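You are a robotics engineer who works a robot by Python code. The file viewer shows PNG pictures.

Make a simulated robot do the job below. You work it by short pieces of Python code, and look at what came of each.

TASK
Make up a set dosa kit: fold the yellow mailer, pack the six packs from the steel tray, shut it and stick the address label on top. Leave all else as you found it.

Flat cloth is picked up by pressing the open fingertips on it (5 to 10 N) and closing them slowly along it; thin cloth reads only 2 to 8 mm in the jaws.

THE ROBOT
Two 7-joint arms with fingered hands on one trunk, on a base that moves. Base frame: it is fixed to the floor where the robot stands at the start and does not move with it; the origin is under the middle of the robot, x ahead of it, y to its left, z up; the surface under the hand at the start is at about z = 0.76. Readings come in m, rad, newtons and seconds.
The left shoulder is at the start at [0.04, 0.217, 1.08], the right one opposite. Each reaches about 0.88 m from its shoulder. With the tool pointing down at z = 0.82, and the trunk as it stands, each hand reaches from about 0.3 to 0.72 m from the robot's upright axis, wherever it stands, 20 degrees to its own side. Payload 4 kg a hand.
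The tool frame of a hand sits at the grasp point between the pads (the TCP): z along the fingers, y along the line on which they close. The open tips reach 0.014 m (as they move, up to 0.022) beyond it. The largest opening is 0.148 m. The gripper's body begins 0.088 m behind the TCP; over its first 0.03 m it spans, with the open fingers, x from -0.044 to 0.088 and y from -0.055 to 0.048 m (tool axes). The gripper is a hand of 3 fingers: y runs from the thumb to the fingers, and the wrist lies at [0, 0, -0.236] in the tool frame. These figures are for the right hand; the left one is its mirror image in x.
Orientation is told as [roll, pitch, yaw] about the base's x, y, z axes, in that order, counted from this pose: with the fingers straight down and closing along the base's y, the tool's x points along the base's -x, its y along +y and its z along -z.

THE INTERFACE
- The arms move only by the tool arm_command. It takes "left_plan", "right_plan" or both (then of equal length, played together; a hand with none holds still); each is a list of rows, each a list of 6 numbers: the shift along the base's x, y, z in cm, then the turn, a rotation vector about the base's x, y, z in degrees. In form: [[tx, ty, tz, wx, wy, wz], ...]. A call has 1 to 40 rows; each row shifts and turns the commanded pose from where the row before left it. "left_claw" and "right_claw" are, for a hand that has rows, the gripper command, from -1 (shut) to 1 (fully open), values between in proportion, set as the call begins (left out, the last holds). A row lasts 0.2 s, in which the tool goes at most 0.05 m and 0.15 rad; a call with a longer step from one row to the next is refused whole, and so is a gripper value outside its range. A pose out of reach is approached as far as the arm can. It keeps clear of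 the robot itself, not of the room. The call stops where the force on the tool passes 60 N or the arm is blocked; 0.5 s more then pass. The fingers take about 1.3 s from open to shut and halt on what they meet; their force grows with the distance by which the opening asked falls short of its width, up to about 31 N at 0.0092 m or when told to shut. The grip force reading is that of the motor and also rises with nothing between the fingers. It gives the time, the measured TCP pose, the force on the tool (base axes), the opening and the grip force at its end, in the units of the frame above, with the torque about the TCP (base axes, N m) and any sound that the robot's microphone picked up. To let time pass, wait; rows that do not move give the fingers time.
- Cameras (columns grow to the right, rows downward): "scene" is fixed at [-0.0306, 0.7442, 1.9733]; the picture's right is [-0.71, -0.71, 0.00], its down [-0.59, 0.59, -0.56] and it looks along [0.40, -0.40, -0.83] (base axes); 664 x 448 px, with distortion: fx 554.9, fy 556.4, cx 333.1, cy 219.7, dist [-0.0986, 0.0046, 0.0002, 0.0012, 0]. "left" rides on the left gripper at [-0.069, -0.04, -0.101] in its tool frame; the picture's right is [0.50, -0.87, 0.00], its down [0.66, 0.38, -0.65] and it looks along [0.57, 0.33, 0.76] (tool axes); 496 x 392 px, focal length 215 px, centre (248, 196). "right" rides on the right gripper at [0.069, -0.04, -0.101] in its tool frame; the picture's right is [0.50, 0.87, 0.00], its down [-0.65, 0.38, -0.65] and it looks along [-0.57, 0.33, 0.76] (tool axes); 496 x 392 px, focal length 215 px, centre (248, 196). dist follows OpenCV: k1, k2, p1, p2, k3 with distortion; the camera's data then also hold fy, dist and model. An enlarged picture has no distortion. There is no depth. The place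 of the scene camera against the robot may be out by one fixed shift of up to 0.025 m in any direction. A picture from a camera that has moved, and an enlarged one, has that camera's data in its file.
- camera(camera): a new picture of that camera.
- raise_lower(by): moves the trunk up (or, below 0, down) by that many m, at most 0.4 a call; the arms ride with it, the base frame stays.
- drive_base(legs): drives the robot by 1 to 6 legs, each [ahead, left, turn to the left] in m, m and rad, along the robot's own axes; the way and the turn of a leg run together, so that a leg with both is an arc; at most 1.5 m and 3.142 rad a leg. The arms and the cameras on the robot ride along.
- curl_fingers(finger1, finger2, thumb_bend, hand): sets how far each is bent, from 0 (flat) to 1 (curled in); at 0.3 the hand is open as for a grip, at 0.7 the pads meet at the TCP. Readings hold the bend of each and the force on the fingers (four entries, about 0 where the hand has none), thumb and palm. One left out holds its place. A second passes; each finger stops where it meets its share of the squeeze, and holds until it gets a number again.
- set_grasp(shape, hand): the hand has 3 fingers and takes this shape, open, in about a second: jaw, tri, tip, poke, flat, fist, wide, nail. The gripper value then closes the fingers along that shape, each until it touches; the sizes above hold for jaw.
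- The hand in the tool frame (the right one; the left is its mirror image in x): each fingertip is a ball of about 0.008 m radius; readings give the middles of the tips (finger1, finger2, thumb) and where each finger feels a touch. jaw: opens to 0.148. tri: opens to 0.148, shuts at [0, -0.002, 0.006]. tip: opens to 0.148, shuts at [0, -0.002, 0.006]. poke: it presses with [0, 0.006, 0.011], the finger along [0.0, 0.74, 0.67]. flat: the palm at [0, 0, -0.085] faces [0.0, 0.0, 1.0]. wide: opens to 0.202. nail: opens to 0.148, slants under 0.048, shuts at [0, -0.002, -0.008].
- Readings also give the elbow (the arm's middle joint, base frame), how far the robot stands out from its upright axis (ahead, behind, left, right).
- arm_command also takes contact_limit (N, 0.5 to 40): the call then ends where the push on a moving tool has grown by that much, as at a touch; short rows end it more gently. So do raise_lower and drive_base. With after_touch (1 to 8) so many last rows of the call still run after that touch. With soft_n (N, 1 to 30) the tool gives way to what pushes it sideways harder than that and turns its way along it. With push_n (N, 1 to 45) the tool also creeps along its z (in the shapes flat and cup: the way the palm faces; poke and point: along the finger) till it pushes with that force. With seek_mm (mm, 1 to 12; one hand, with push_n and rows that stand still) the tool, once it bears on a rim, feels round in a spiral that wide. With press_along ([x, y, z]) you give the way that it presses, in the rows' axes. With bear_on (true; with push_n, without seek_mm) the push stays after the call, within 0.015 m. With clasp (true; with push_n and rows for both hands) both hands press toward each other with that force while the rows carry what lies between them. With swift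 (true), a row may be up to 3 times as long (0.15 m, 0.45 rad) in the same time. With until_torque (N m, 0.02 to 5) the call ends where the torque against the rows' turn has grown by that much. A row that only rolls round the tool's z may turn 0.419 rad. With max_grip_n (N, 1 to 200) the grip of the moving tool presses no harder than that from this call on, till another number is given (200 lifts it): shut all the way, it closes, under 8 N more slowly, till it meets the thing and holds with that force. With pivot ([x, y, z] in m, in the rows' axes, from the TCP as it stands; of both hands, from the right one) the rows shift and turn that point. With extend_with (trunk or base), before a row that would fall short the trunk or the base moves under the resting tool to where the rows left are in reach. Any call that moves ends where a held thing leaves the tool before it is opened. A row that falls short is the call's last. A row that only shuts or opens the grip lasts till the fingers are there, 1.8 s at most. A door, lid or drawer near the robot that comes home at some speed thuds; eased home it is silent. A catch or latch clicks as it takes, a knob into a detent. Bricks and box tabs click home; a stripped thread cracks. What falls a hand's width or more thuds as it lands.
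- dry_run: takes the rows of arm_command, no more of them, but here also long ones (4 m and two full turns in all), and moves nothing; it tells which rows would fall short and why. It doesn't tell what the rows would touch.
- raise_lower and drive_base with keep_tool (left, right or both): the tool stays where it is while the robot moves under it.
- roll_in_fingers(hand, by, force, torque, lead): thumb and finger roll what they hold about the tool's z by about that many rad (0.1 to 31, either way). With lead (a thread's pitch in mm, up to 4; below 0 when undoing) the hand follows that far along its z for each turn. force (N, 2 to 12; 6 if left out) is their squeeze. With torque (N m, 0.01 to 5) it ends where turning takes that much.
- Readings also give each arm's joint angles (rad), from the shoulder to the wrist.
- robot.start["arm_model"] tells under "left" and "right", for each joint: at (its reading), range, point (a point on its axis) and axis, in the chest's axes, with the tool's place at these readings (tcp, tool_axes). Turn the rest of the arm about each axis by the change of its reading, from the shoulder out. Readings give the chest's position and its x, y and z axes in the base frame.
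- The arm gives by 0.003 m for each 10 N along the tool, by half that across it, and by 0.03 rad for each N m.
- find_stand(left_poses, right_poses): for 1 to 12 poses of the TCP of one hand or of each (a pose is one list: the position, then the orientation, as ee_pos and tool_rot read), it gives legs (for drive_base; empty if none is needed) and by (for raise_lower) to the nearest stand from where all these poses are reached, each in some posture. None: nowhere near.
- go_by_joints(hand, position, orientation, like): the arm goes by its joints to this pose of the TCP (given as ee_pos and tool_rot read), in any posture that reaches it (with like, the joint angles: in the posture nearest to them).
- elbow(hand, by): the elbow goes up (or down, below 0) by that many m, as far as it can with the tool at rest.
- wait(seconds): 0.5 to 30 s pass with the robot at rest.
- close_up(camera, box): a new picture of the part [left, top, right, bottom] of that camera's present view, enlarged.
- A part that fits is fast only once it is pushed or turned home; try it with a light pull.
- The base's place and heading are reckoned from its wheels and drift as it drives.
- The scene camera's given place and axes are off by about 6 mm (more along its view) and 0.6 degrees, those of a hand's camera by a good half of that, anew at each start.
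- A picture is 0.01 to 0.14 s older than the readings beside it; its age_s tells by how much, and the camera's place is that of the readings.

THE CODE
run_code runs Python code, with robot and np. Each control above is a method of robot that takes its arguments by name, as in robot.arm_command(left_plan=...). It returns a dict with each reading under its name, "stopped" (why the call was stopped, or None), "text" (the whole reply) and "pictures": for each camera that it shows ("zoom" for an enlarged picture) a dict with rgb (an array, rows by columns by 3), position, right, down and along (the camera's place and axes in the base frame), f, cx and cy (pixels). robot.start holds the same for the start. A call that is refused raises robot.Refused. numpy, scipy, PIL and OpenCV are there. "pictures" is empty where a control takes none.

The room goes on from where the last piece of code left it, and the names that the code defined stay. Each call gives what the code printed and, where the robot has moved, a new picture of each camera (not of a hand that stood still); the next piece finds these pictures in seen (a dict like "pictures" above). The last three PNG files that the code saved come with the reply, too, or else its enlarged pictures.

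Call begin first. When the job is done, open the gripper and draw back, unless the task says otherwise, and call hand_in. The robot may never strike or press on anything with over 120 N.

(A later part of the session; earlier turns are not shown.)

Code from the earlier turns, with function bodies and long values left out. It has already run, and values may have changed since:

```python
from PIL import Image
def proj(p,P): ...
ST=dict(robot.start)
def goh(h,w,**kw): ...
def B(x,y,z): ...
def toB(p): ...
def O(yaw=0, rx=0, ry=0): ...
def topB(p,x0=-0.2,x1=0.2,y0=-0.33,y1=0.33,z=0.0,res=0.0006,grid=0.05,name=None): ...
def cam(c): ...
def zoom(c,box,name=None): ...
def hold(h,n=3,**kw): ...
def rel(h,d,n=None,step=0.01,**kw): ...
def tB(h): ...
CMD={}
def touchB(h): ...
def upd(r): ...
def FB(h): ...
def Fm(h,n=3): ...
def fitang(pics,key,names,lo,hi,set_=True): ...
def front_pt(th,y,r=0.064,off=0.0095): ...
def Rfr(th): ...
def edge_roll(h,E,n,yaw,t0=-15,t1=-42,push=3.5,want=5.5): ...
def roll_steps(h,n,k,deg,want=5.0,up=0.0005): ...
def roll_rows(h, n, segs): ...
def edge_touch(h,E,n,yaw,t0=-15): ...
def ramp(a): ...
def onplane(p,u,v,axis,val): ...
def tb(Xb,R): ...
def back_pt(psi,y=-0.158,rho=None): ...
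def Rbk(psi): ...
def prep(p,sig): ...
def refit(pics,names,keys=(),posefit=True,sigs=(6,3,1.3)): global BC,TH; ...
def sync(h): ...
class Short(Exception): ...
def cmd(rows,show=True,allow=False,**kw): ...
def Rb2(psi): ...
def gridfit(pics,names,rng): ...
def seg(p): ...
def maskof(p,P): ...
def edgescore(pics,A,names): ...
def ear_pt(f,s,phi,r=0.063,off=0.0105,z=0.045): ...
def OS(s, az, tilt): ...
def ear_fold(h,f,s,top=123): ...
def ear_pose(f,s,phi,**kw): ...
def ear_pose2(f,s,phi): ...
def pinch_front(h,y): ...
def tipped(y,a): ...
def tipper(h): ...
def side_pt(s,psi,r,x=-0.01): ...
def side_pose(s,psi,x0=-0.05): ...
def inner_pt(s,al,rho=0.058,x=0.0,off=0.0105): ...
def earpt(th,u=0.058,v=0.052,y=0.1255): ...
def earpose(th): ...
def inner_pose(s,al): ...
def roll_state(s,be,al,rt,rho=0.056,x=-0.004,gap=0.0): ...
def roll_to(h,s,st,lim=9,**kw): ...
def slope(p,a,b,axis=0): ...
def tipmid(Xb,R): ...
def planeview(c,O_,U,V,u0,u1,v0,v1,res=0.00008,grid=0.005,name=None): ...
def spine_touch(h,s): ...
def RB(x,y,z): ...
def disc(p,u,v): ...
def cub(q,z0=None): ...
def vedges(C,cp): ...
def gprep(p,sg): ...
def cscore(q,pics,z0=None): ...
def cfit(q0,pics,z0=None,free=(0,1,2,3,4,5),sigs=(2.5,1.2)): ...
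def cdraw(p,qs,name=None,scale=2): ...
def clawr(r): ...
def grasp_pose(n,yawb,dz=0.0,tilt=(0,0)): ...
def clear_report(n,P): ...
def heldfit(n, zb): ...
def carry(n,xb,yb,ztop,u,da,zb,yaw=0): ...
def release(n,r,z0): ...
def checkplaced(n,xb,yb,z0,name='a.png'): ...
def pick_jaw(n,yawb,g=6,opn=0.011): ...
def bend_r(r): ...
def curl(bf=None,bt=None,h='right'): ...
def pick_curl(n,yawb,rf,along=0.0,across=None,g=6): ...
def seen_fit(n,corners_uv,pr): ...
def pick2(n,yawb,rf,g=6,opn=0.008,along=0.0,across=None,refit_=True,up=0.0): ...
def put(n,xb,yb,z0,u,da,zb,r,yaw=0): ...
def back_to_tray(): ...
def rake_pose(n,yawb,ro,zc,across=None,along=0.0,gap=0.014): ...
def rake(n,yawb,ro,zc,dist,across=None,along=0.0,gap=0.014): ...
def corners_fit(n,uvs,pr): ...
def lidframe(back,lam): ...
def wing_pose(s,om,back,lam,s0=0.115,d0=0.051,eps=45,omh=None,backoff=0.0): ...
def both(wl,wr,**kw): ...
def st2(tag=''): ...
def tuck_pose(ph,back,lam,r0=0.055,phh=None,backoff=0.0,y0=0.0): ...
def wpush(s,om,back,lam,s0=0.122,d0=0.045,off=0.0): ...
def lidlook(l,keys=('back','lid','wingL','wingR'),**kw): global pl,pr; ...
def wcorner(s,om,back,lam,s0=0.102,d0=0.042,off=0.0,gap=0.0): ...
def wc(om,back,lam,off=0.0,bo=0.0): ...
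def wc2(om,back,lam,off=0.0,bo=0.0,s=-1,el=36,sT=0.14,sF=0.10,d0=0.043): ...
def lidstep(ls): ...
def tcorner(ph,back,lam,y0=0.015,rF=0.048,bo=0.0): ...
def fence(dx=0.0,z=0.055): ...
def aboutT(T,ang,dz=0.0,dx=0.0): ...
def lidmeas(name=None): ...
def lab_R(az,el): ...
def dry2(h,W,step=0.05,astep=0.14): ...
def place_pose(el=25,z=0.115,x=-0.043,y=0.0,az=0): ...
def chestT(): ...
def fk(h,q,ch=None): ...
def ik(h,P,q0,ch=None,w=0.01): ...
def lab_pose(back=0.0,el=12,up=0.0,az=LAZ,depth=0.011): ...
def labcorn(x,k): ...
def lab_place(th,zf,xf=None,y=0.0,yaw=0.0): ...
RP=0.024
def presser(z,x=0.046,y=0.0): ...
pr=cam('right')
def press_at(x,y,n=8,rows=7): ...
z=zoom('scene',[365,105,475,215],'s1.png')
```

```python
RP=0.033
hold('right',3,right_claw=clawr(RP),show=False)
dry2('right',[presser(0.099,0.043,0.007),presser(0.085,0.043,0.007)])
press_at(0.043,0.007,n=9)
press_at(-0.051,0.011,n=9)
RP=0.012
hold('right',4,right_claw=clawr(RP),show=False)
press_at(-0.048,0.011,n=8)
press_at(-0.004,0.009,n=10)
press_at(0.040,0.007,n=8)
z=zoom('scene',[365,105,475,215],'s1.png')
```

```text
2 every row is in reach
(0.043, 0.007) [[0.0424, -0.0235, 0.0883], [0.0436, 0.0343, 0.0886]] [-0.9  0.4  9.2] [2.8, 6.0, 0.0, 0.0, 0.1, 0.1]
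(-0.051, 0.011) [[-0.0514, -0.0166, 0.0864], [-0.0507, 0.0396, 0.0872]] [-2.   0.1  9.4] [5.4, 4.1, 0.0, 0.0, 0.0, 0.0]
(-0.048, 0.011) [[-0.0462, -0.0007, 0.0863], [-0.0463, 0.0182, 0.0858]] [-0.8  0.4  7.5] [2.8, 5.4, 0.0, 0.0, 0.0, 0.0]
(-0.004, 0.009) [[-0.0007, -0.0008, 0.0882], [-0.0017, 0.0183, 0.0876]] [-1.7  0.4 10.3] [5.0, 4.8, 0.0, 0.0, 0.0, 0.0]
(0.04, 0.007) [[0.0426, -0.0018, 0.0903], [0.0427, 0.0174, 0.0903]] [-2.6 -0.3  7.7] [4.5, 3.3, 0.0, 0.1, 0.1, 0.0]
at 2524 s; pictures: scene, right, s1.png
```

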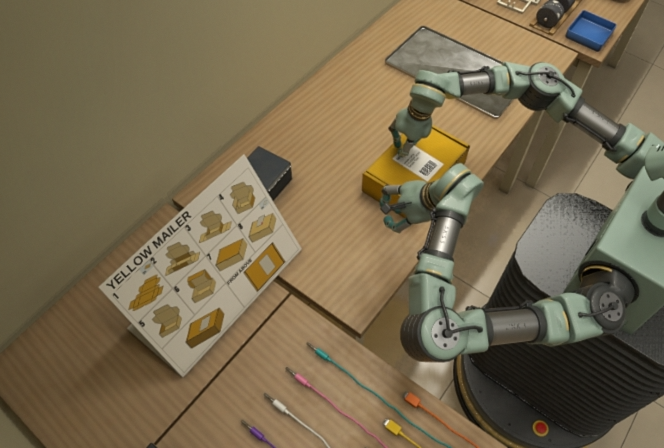

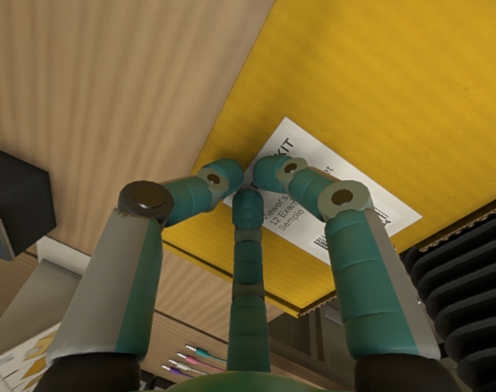

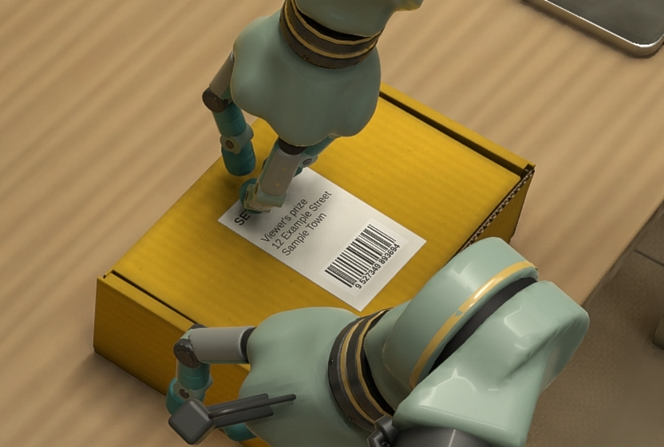

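```python
RP=0.024
r=goh('right',[presser(0.15,0.03,0.0),(B(0.0,-0.17,0.20),O(55,25,0))],contact_limit=5)
hold('right',6,right_claw=1,show=False)
z=zoom('scene',[95,150,305,380],'c0.png')
z=zoom('scene',[205,195,305,305],'c1.png')
z=zoom('scene',[355,110,475,230],'s1.png')
```

```text
t=2534.3 stop=None
 r B=[-0.0009 -0.1701  0.1942] rpy=[ 15.  -20.6  51.9] F=[-0.6  0.2  0.1] T=[0.0, 0.02, -0.01] w=0.0074 gf=0.1 ff=[0.0, 0.0, 0.0, 0.0, 0.1, 0.0]
at 2537 s; pictures: scene, right, c0.png, c1.png, s1.png
```

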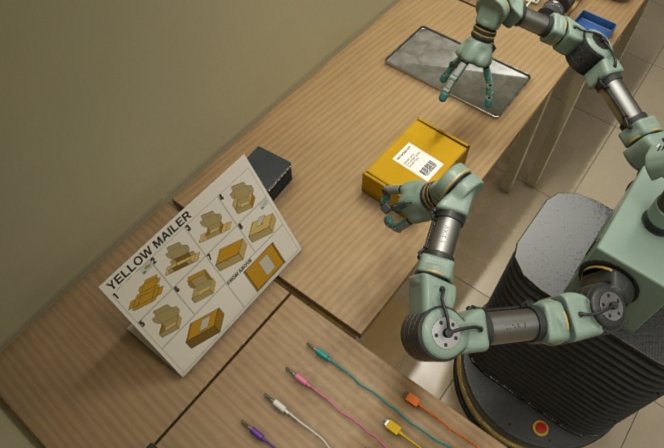

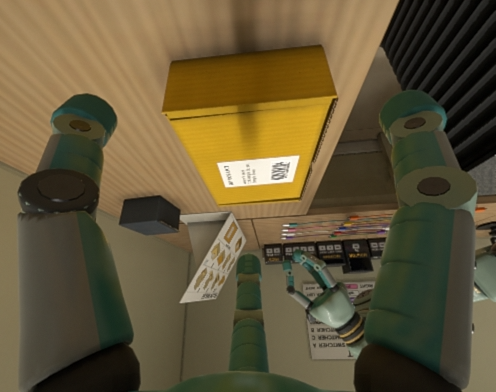

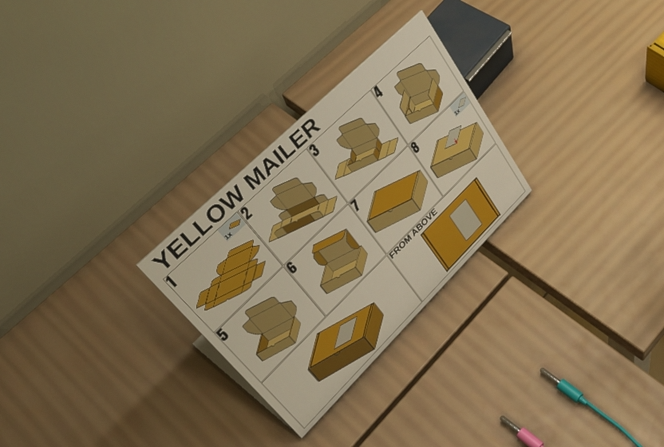

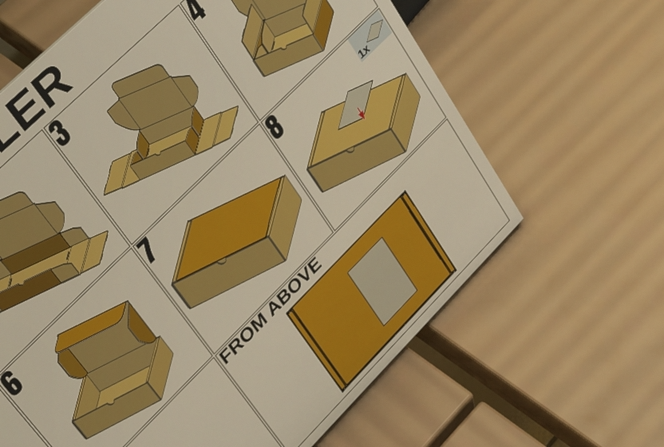

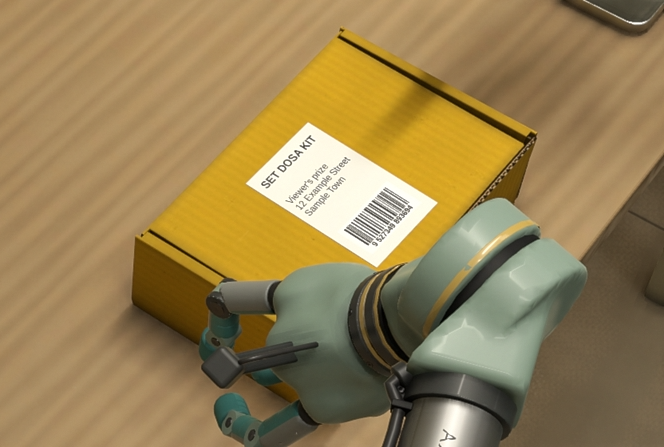

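```python
hold('left',7,left_claw=1,show=False)
r=upd(robot.raise_lower(by=0.11)); CMD.clear(); print(r['stopped'])
print(tB('left'),tB('right'))
dry2('left',[(B(-0.12,0.30,0.27),O(90,0,-30))])
r=upd(robot.wait(seconds=20)); print(r['text'][:200])
z=zoom('scene',[355,110,475,230],'s1.png')
```

```text
None
[[-0.1038  0.3131  0.263 ]
 [-0.104   0.1711  0.263 ]
 [-0.0026  0.2424  0.3328]] [[-0.0762 -0.1991  0.2834]
 [ 0.0063 -0.0942  0.3334]
 [ 0.0654 -0.211   0.2793]]
2 every row is in reach
time_s: 2561.5
left_ee_pos: [0.3867, 0.1491, 1.0518]
left_tool_rot: [-0.608, -0.001, 1.675]
left_contact_force: [-0.4, 0.0, -0.1]
left_mean force: [-0.02, -0.01, -0.05]
left_torque: [-0.02, 0.02, 0.0]
at 2561 s; pictures: scene, right, left, s1.png
```

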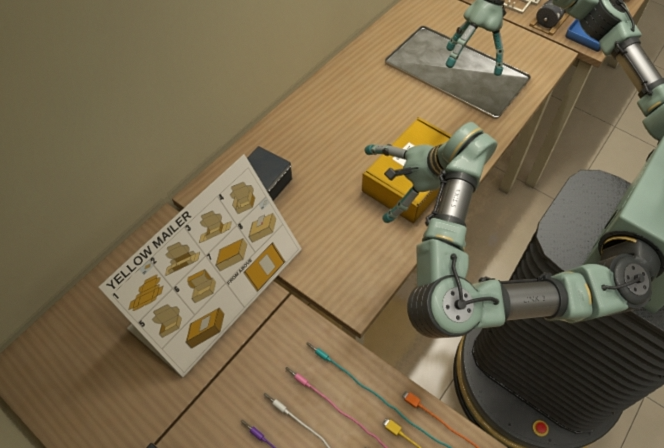

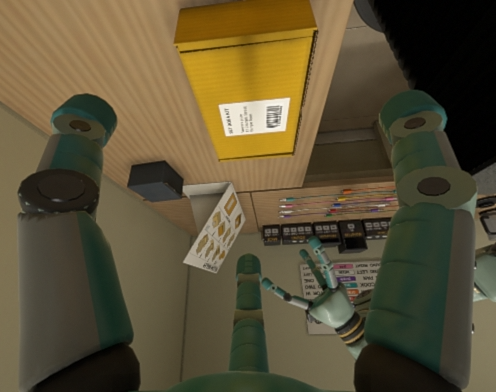

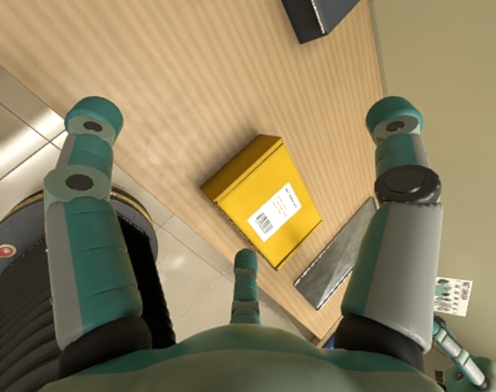

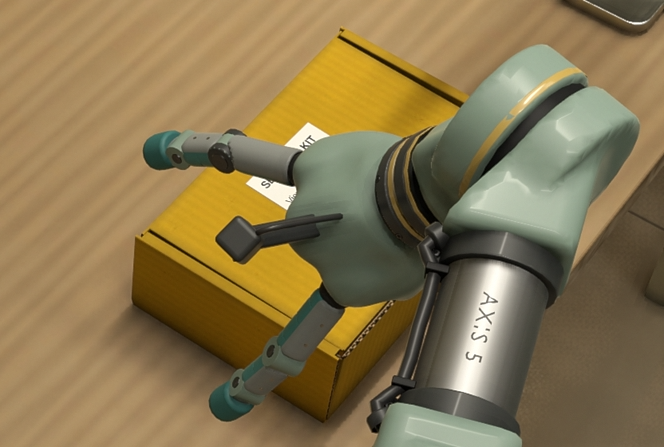

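```python
W=[(B(-0.16,0.30,0.25),O(90,0,-20))]
dry2('left',W)
r=goh('left',W,contact_limit=5,allow=True)
print(toB(np.array(ST['left_elbow'])))
a=robot.start['pictures']['scene']['rgb']; b=robot.camera(camera='scene')['pictures']['scene']['rgb']
Image.fromarray(np.vstack([a,b])).save('cmp.png')
z=zoom('scene',[355,110,475,230],'s1.png')
p=cam('right'); uv=proj(p,B(0,0,0.06)); z=zoom('right',[uv[0]-105,max(0,uv[1]-95),uv[0]+105,uv[1]+85],'r1.png')
```

```text
3 every row is in reach
t=2566.5 stop=None
 l B=[-0.1578  0.3034  0.2476] rpy=[-20.   -0.1  89.8] F=[-0.2  0.7 -0.4] T=[-0.02, 0.04, 0.0] w=0.1474 gf=0.1 ff=[0.0, 0.0, 0.1, 0.1, 0.1, 0.0]
[-0.3826  0.5331  0.3943]
at 2567 s; pictures: scene, left, cmp.png, s1.png, r1.png
```

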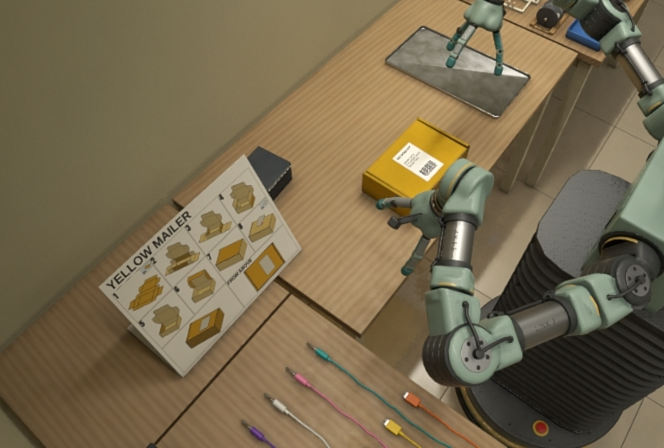

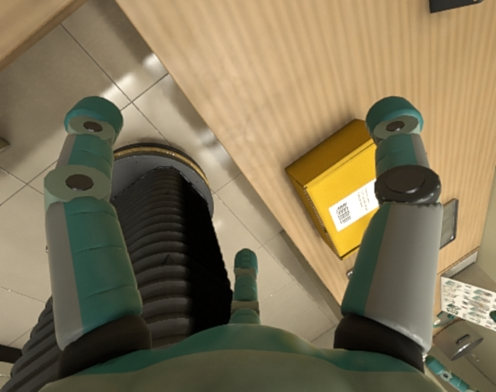

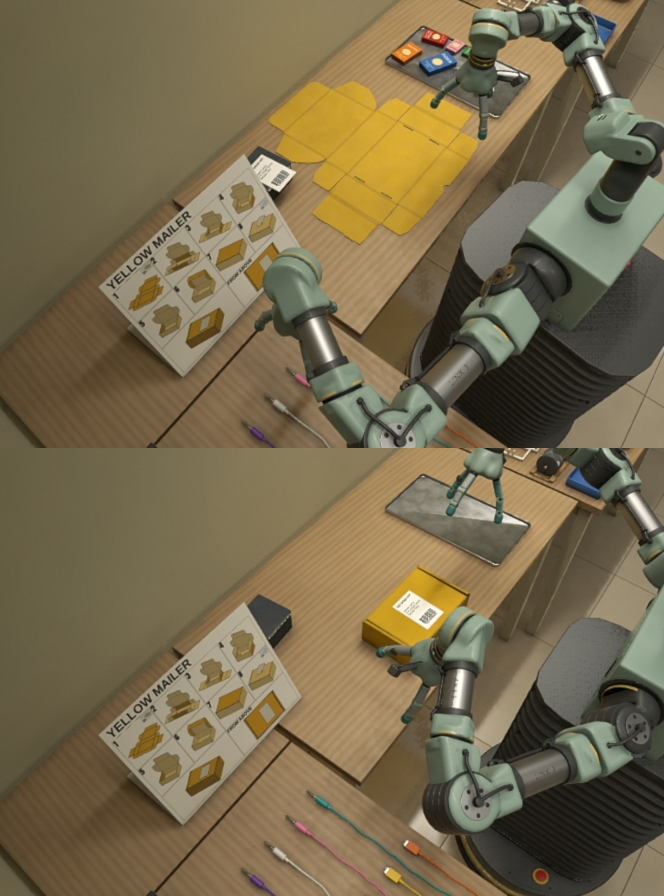

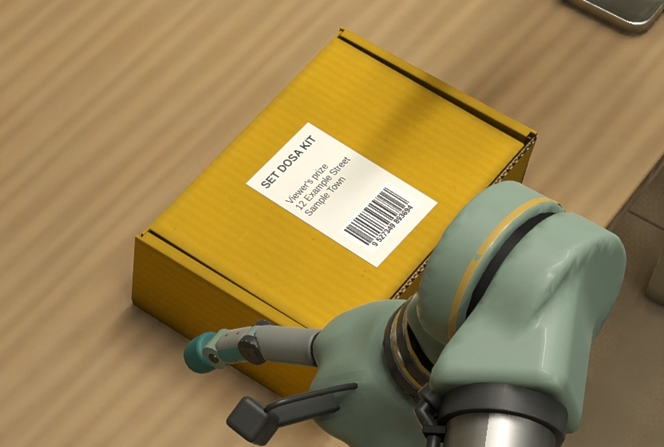

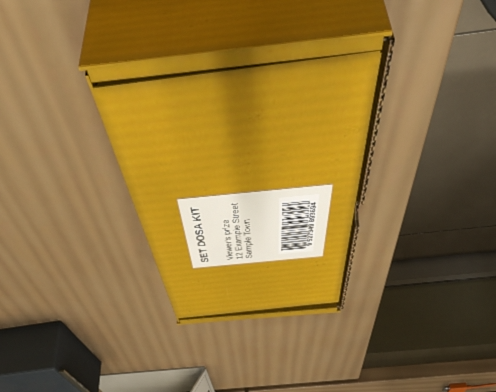

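Request:
hand_in()

```text
Handed in.
```

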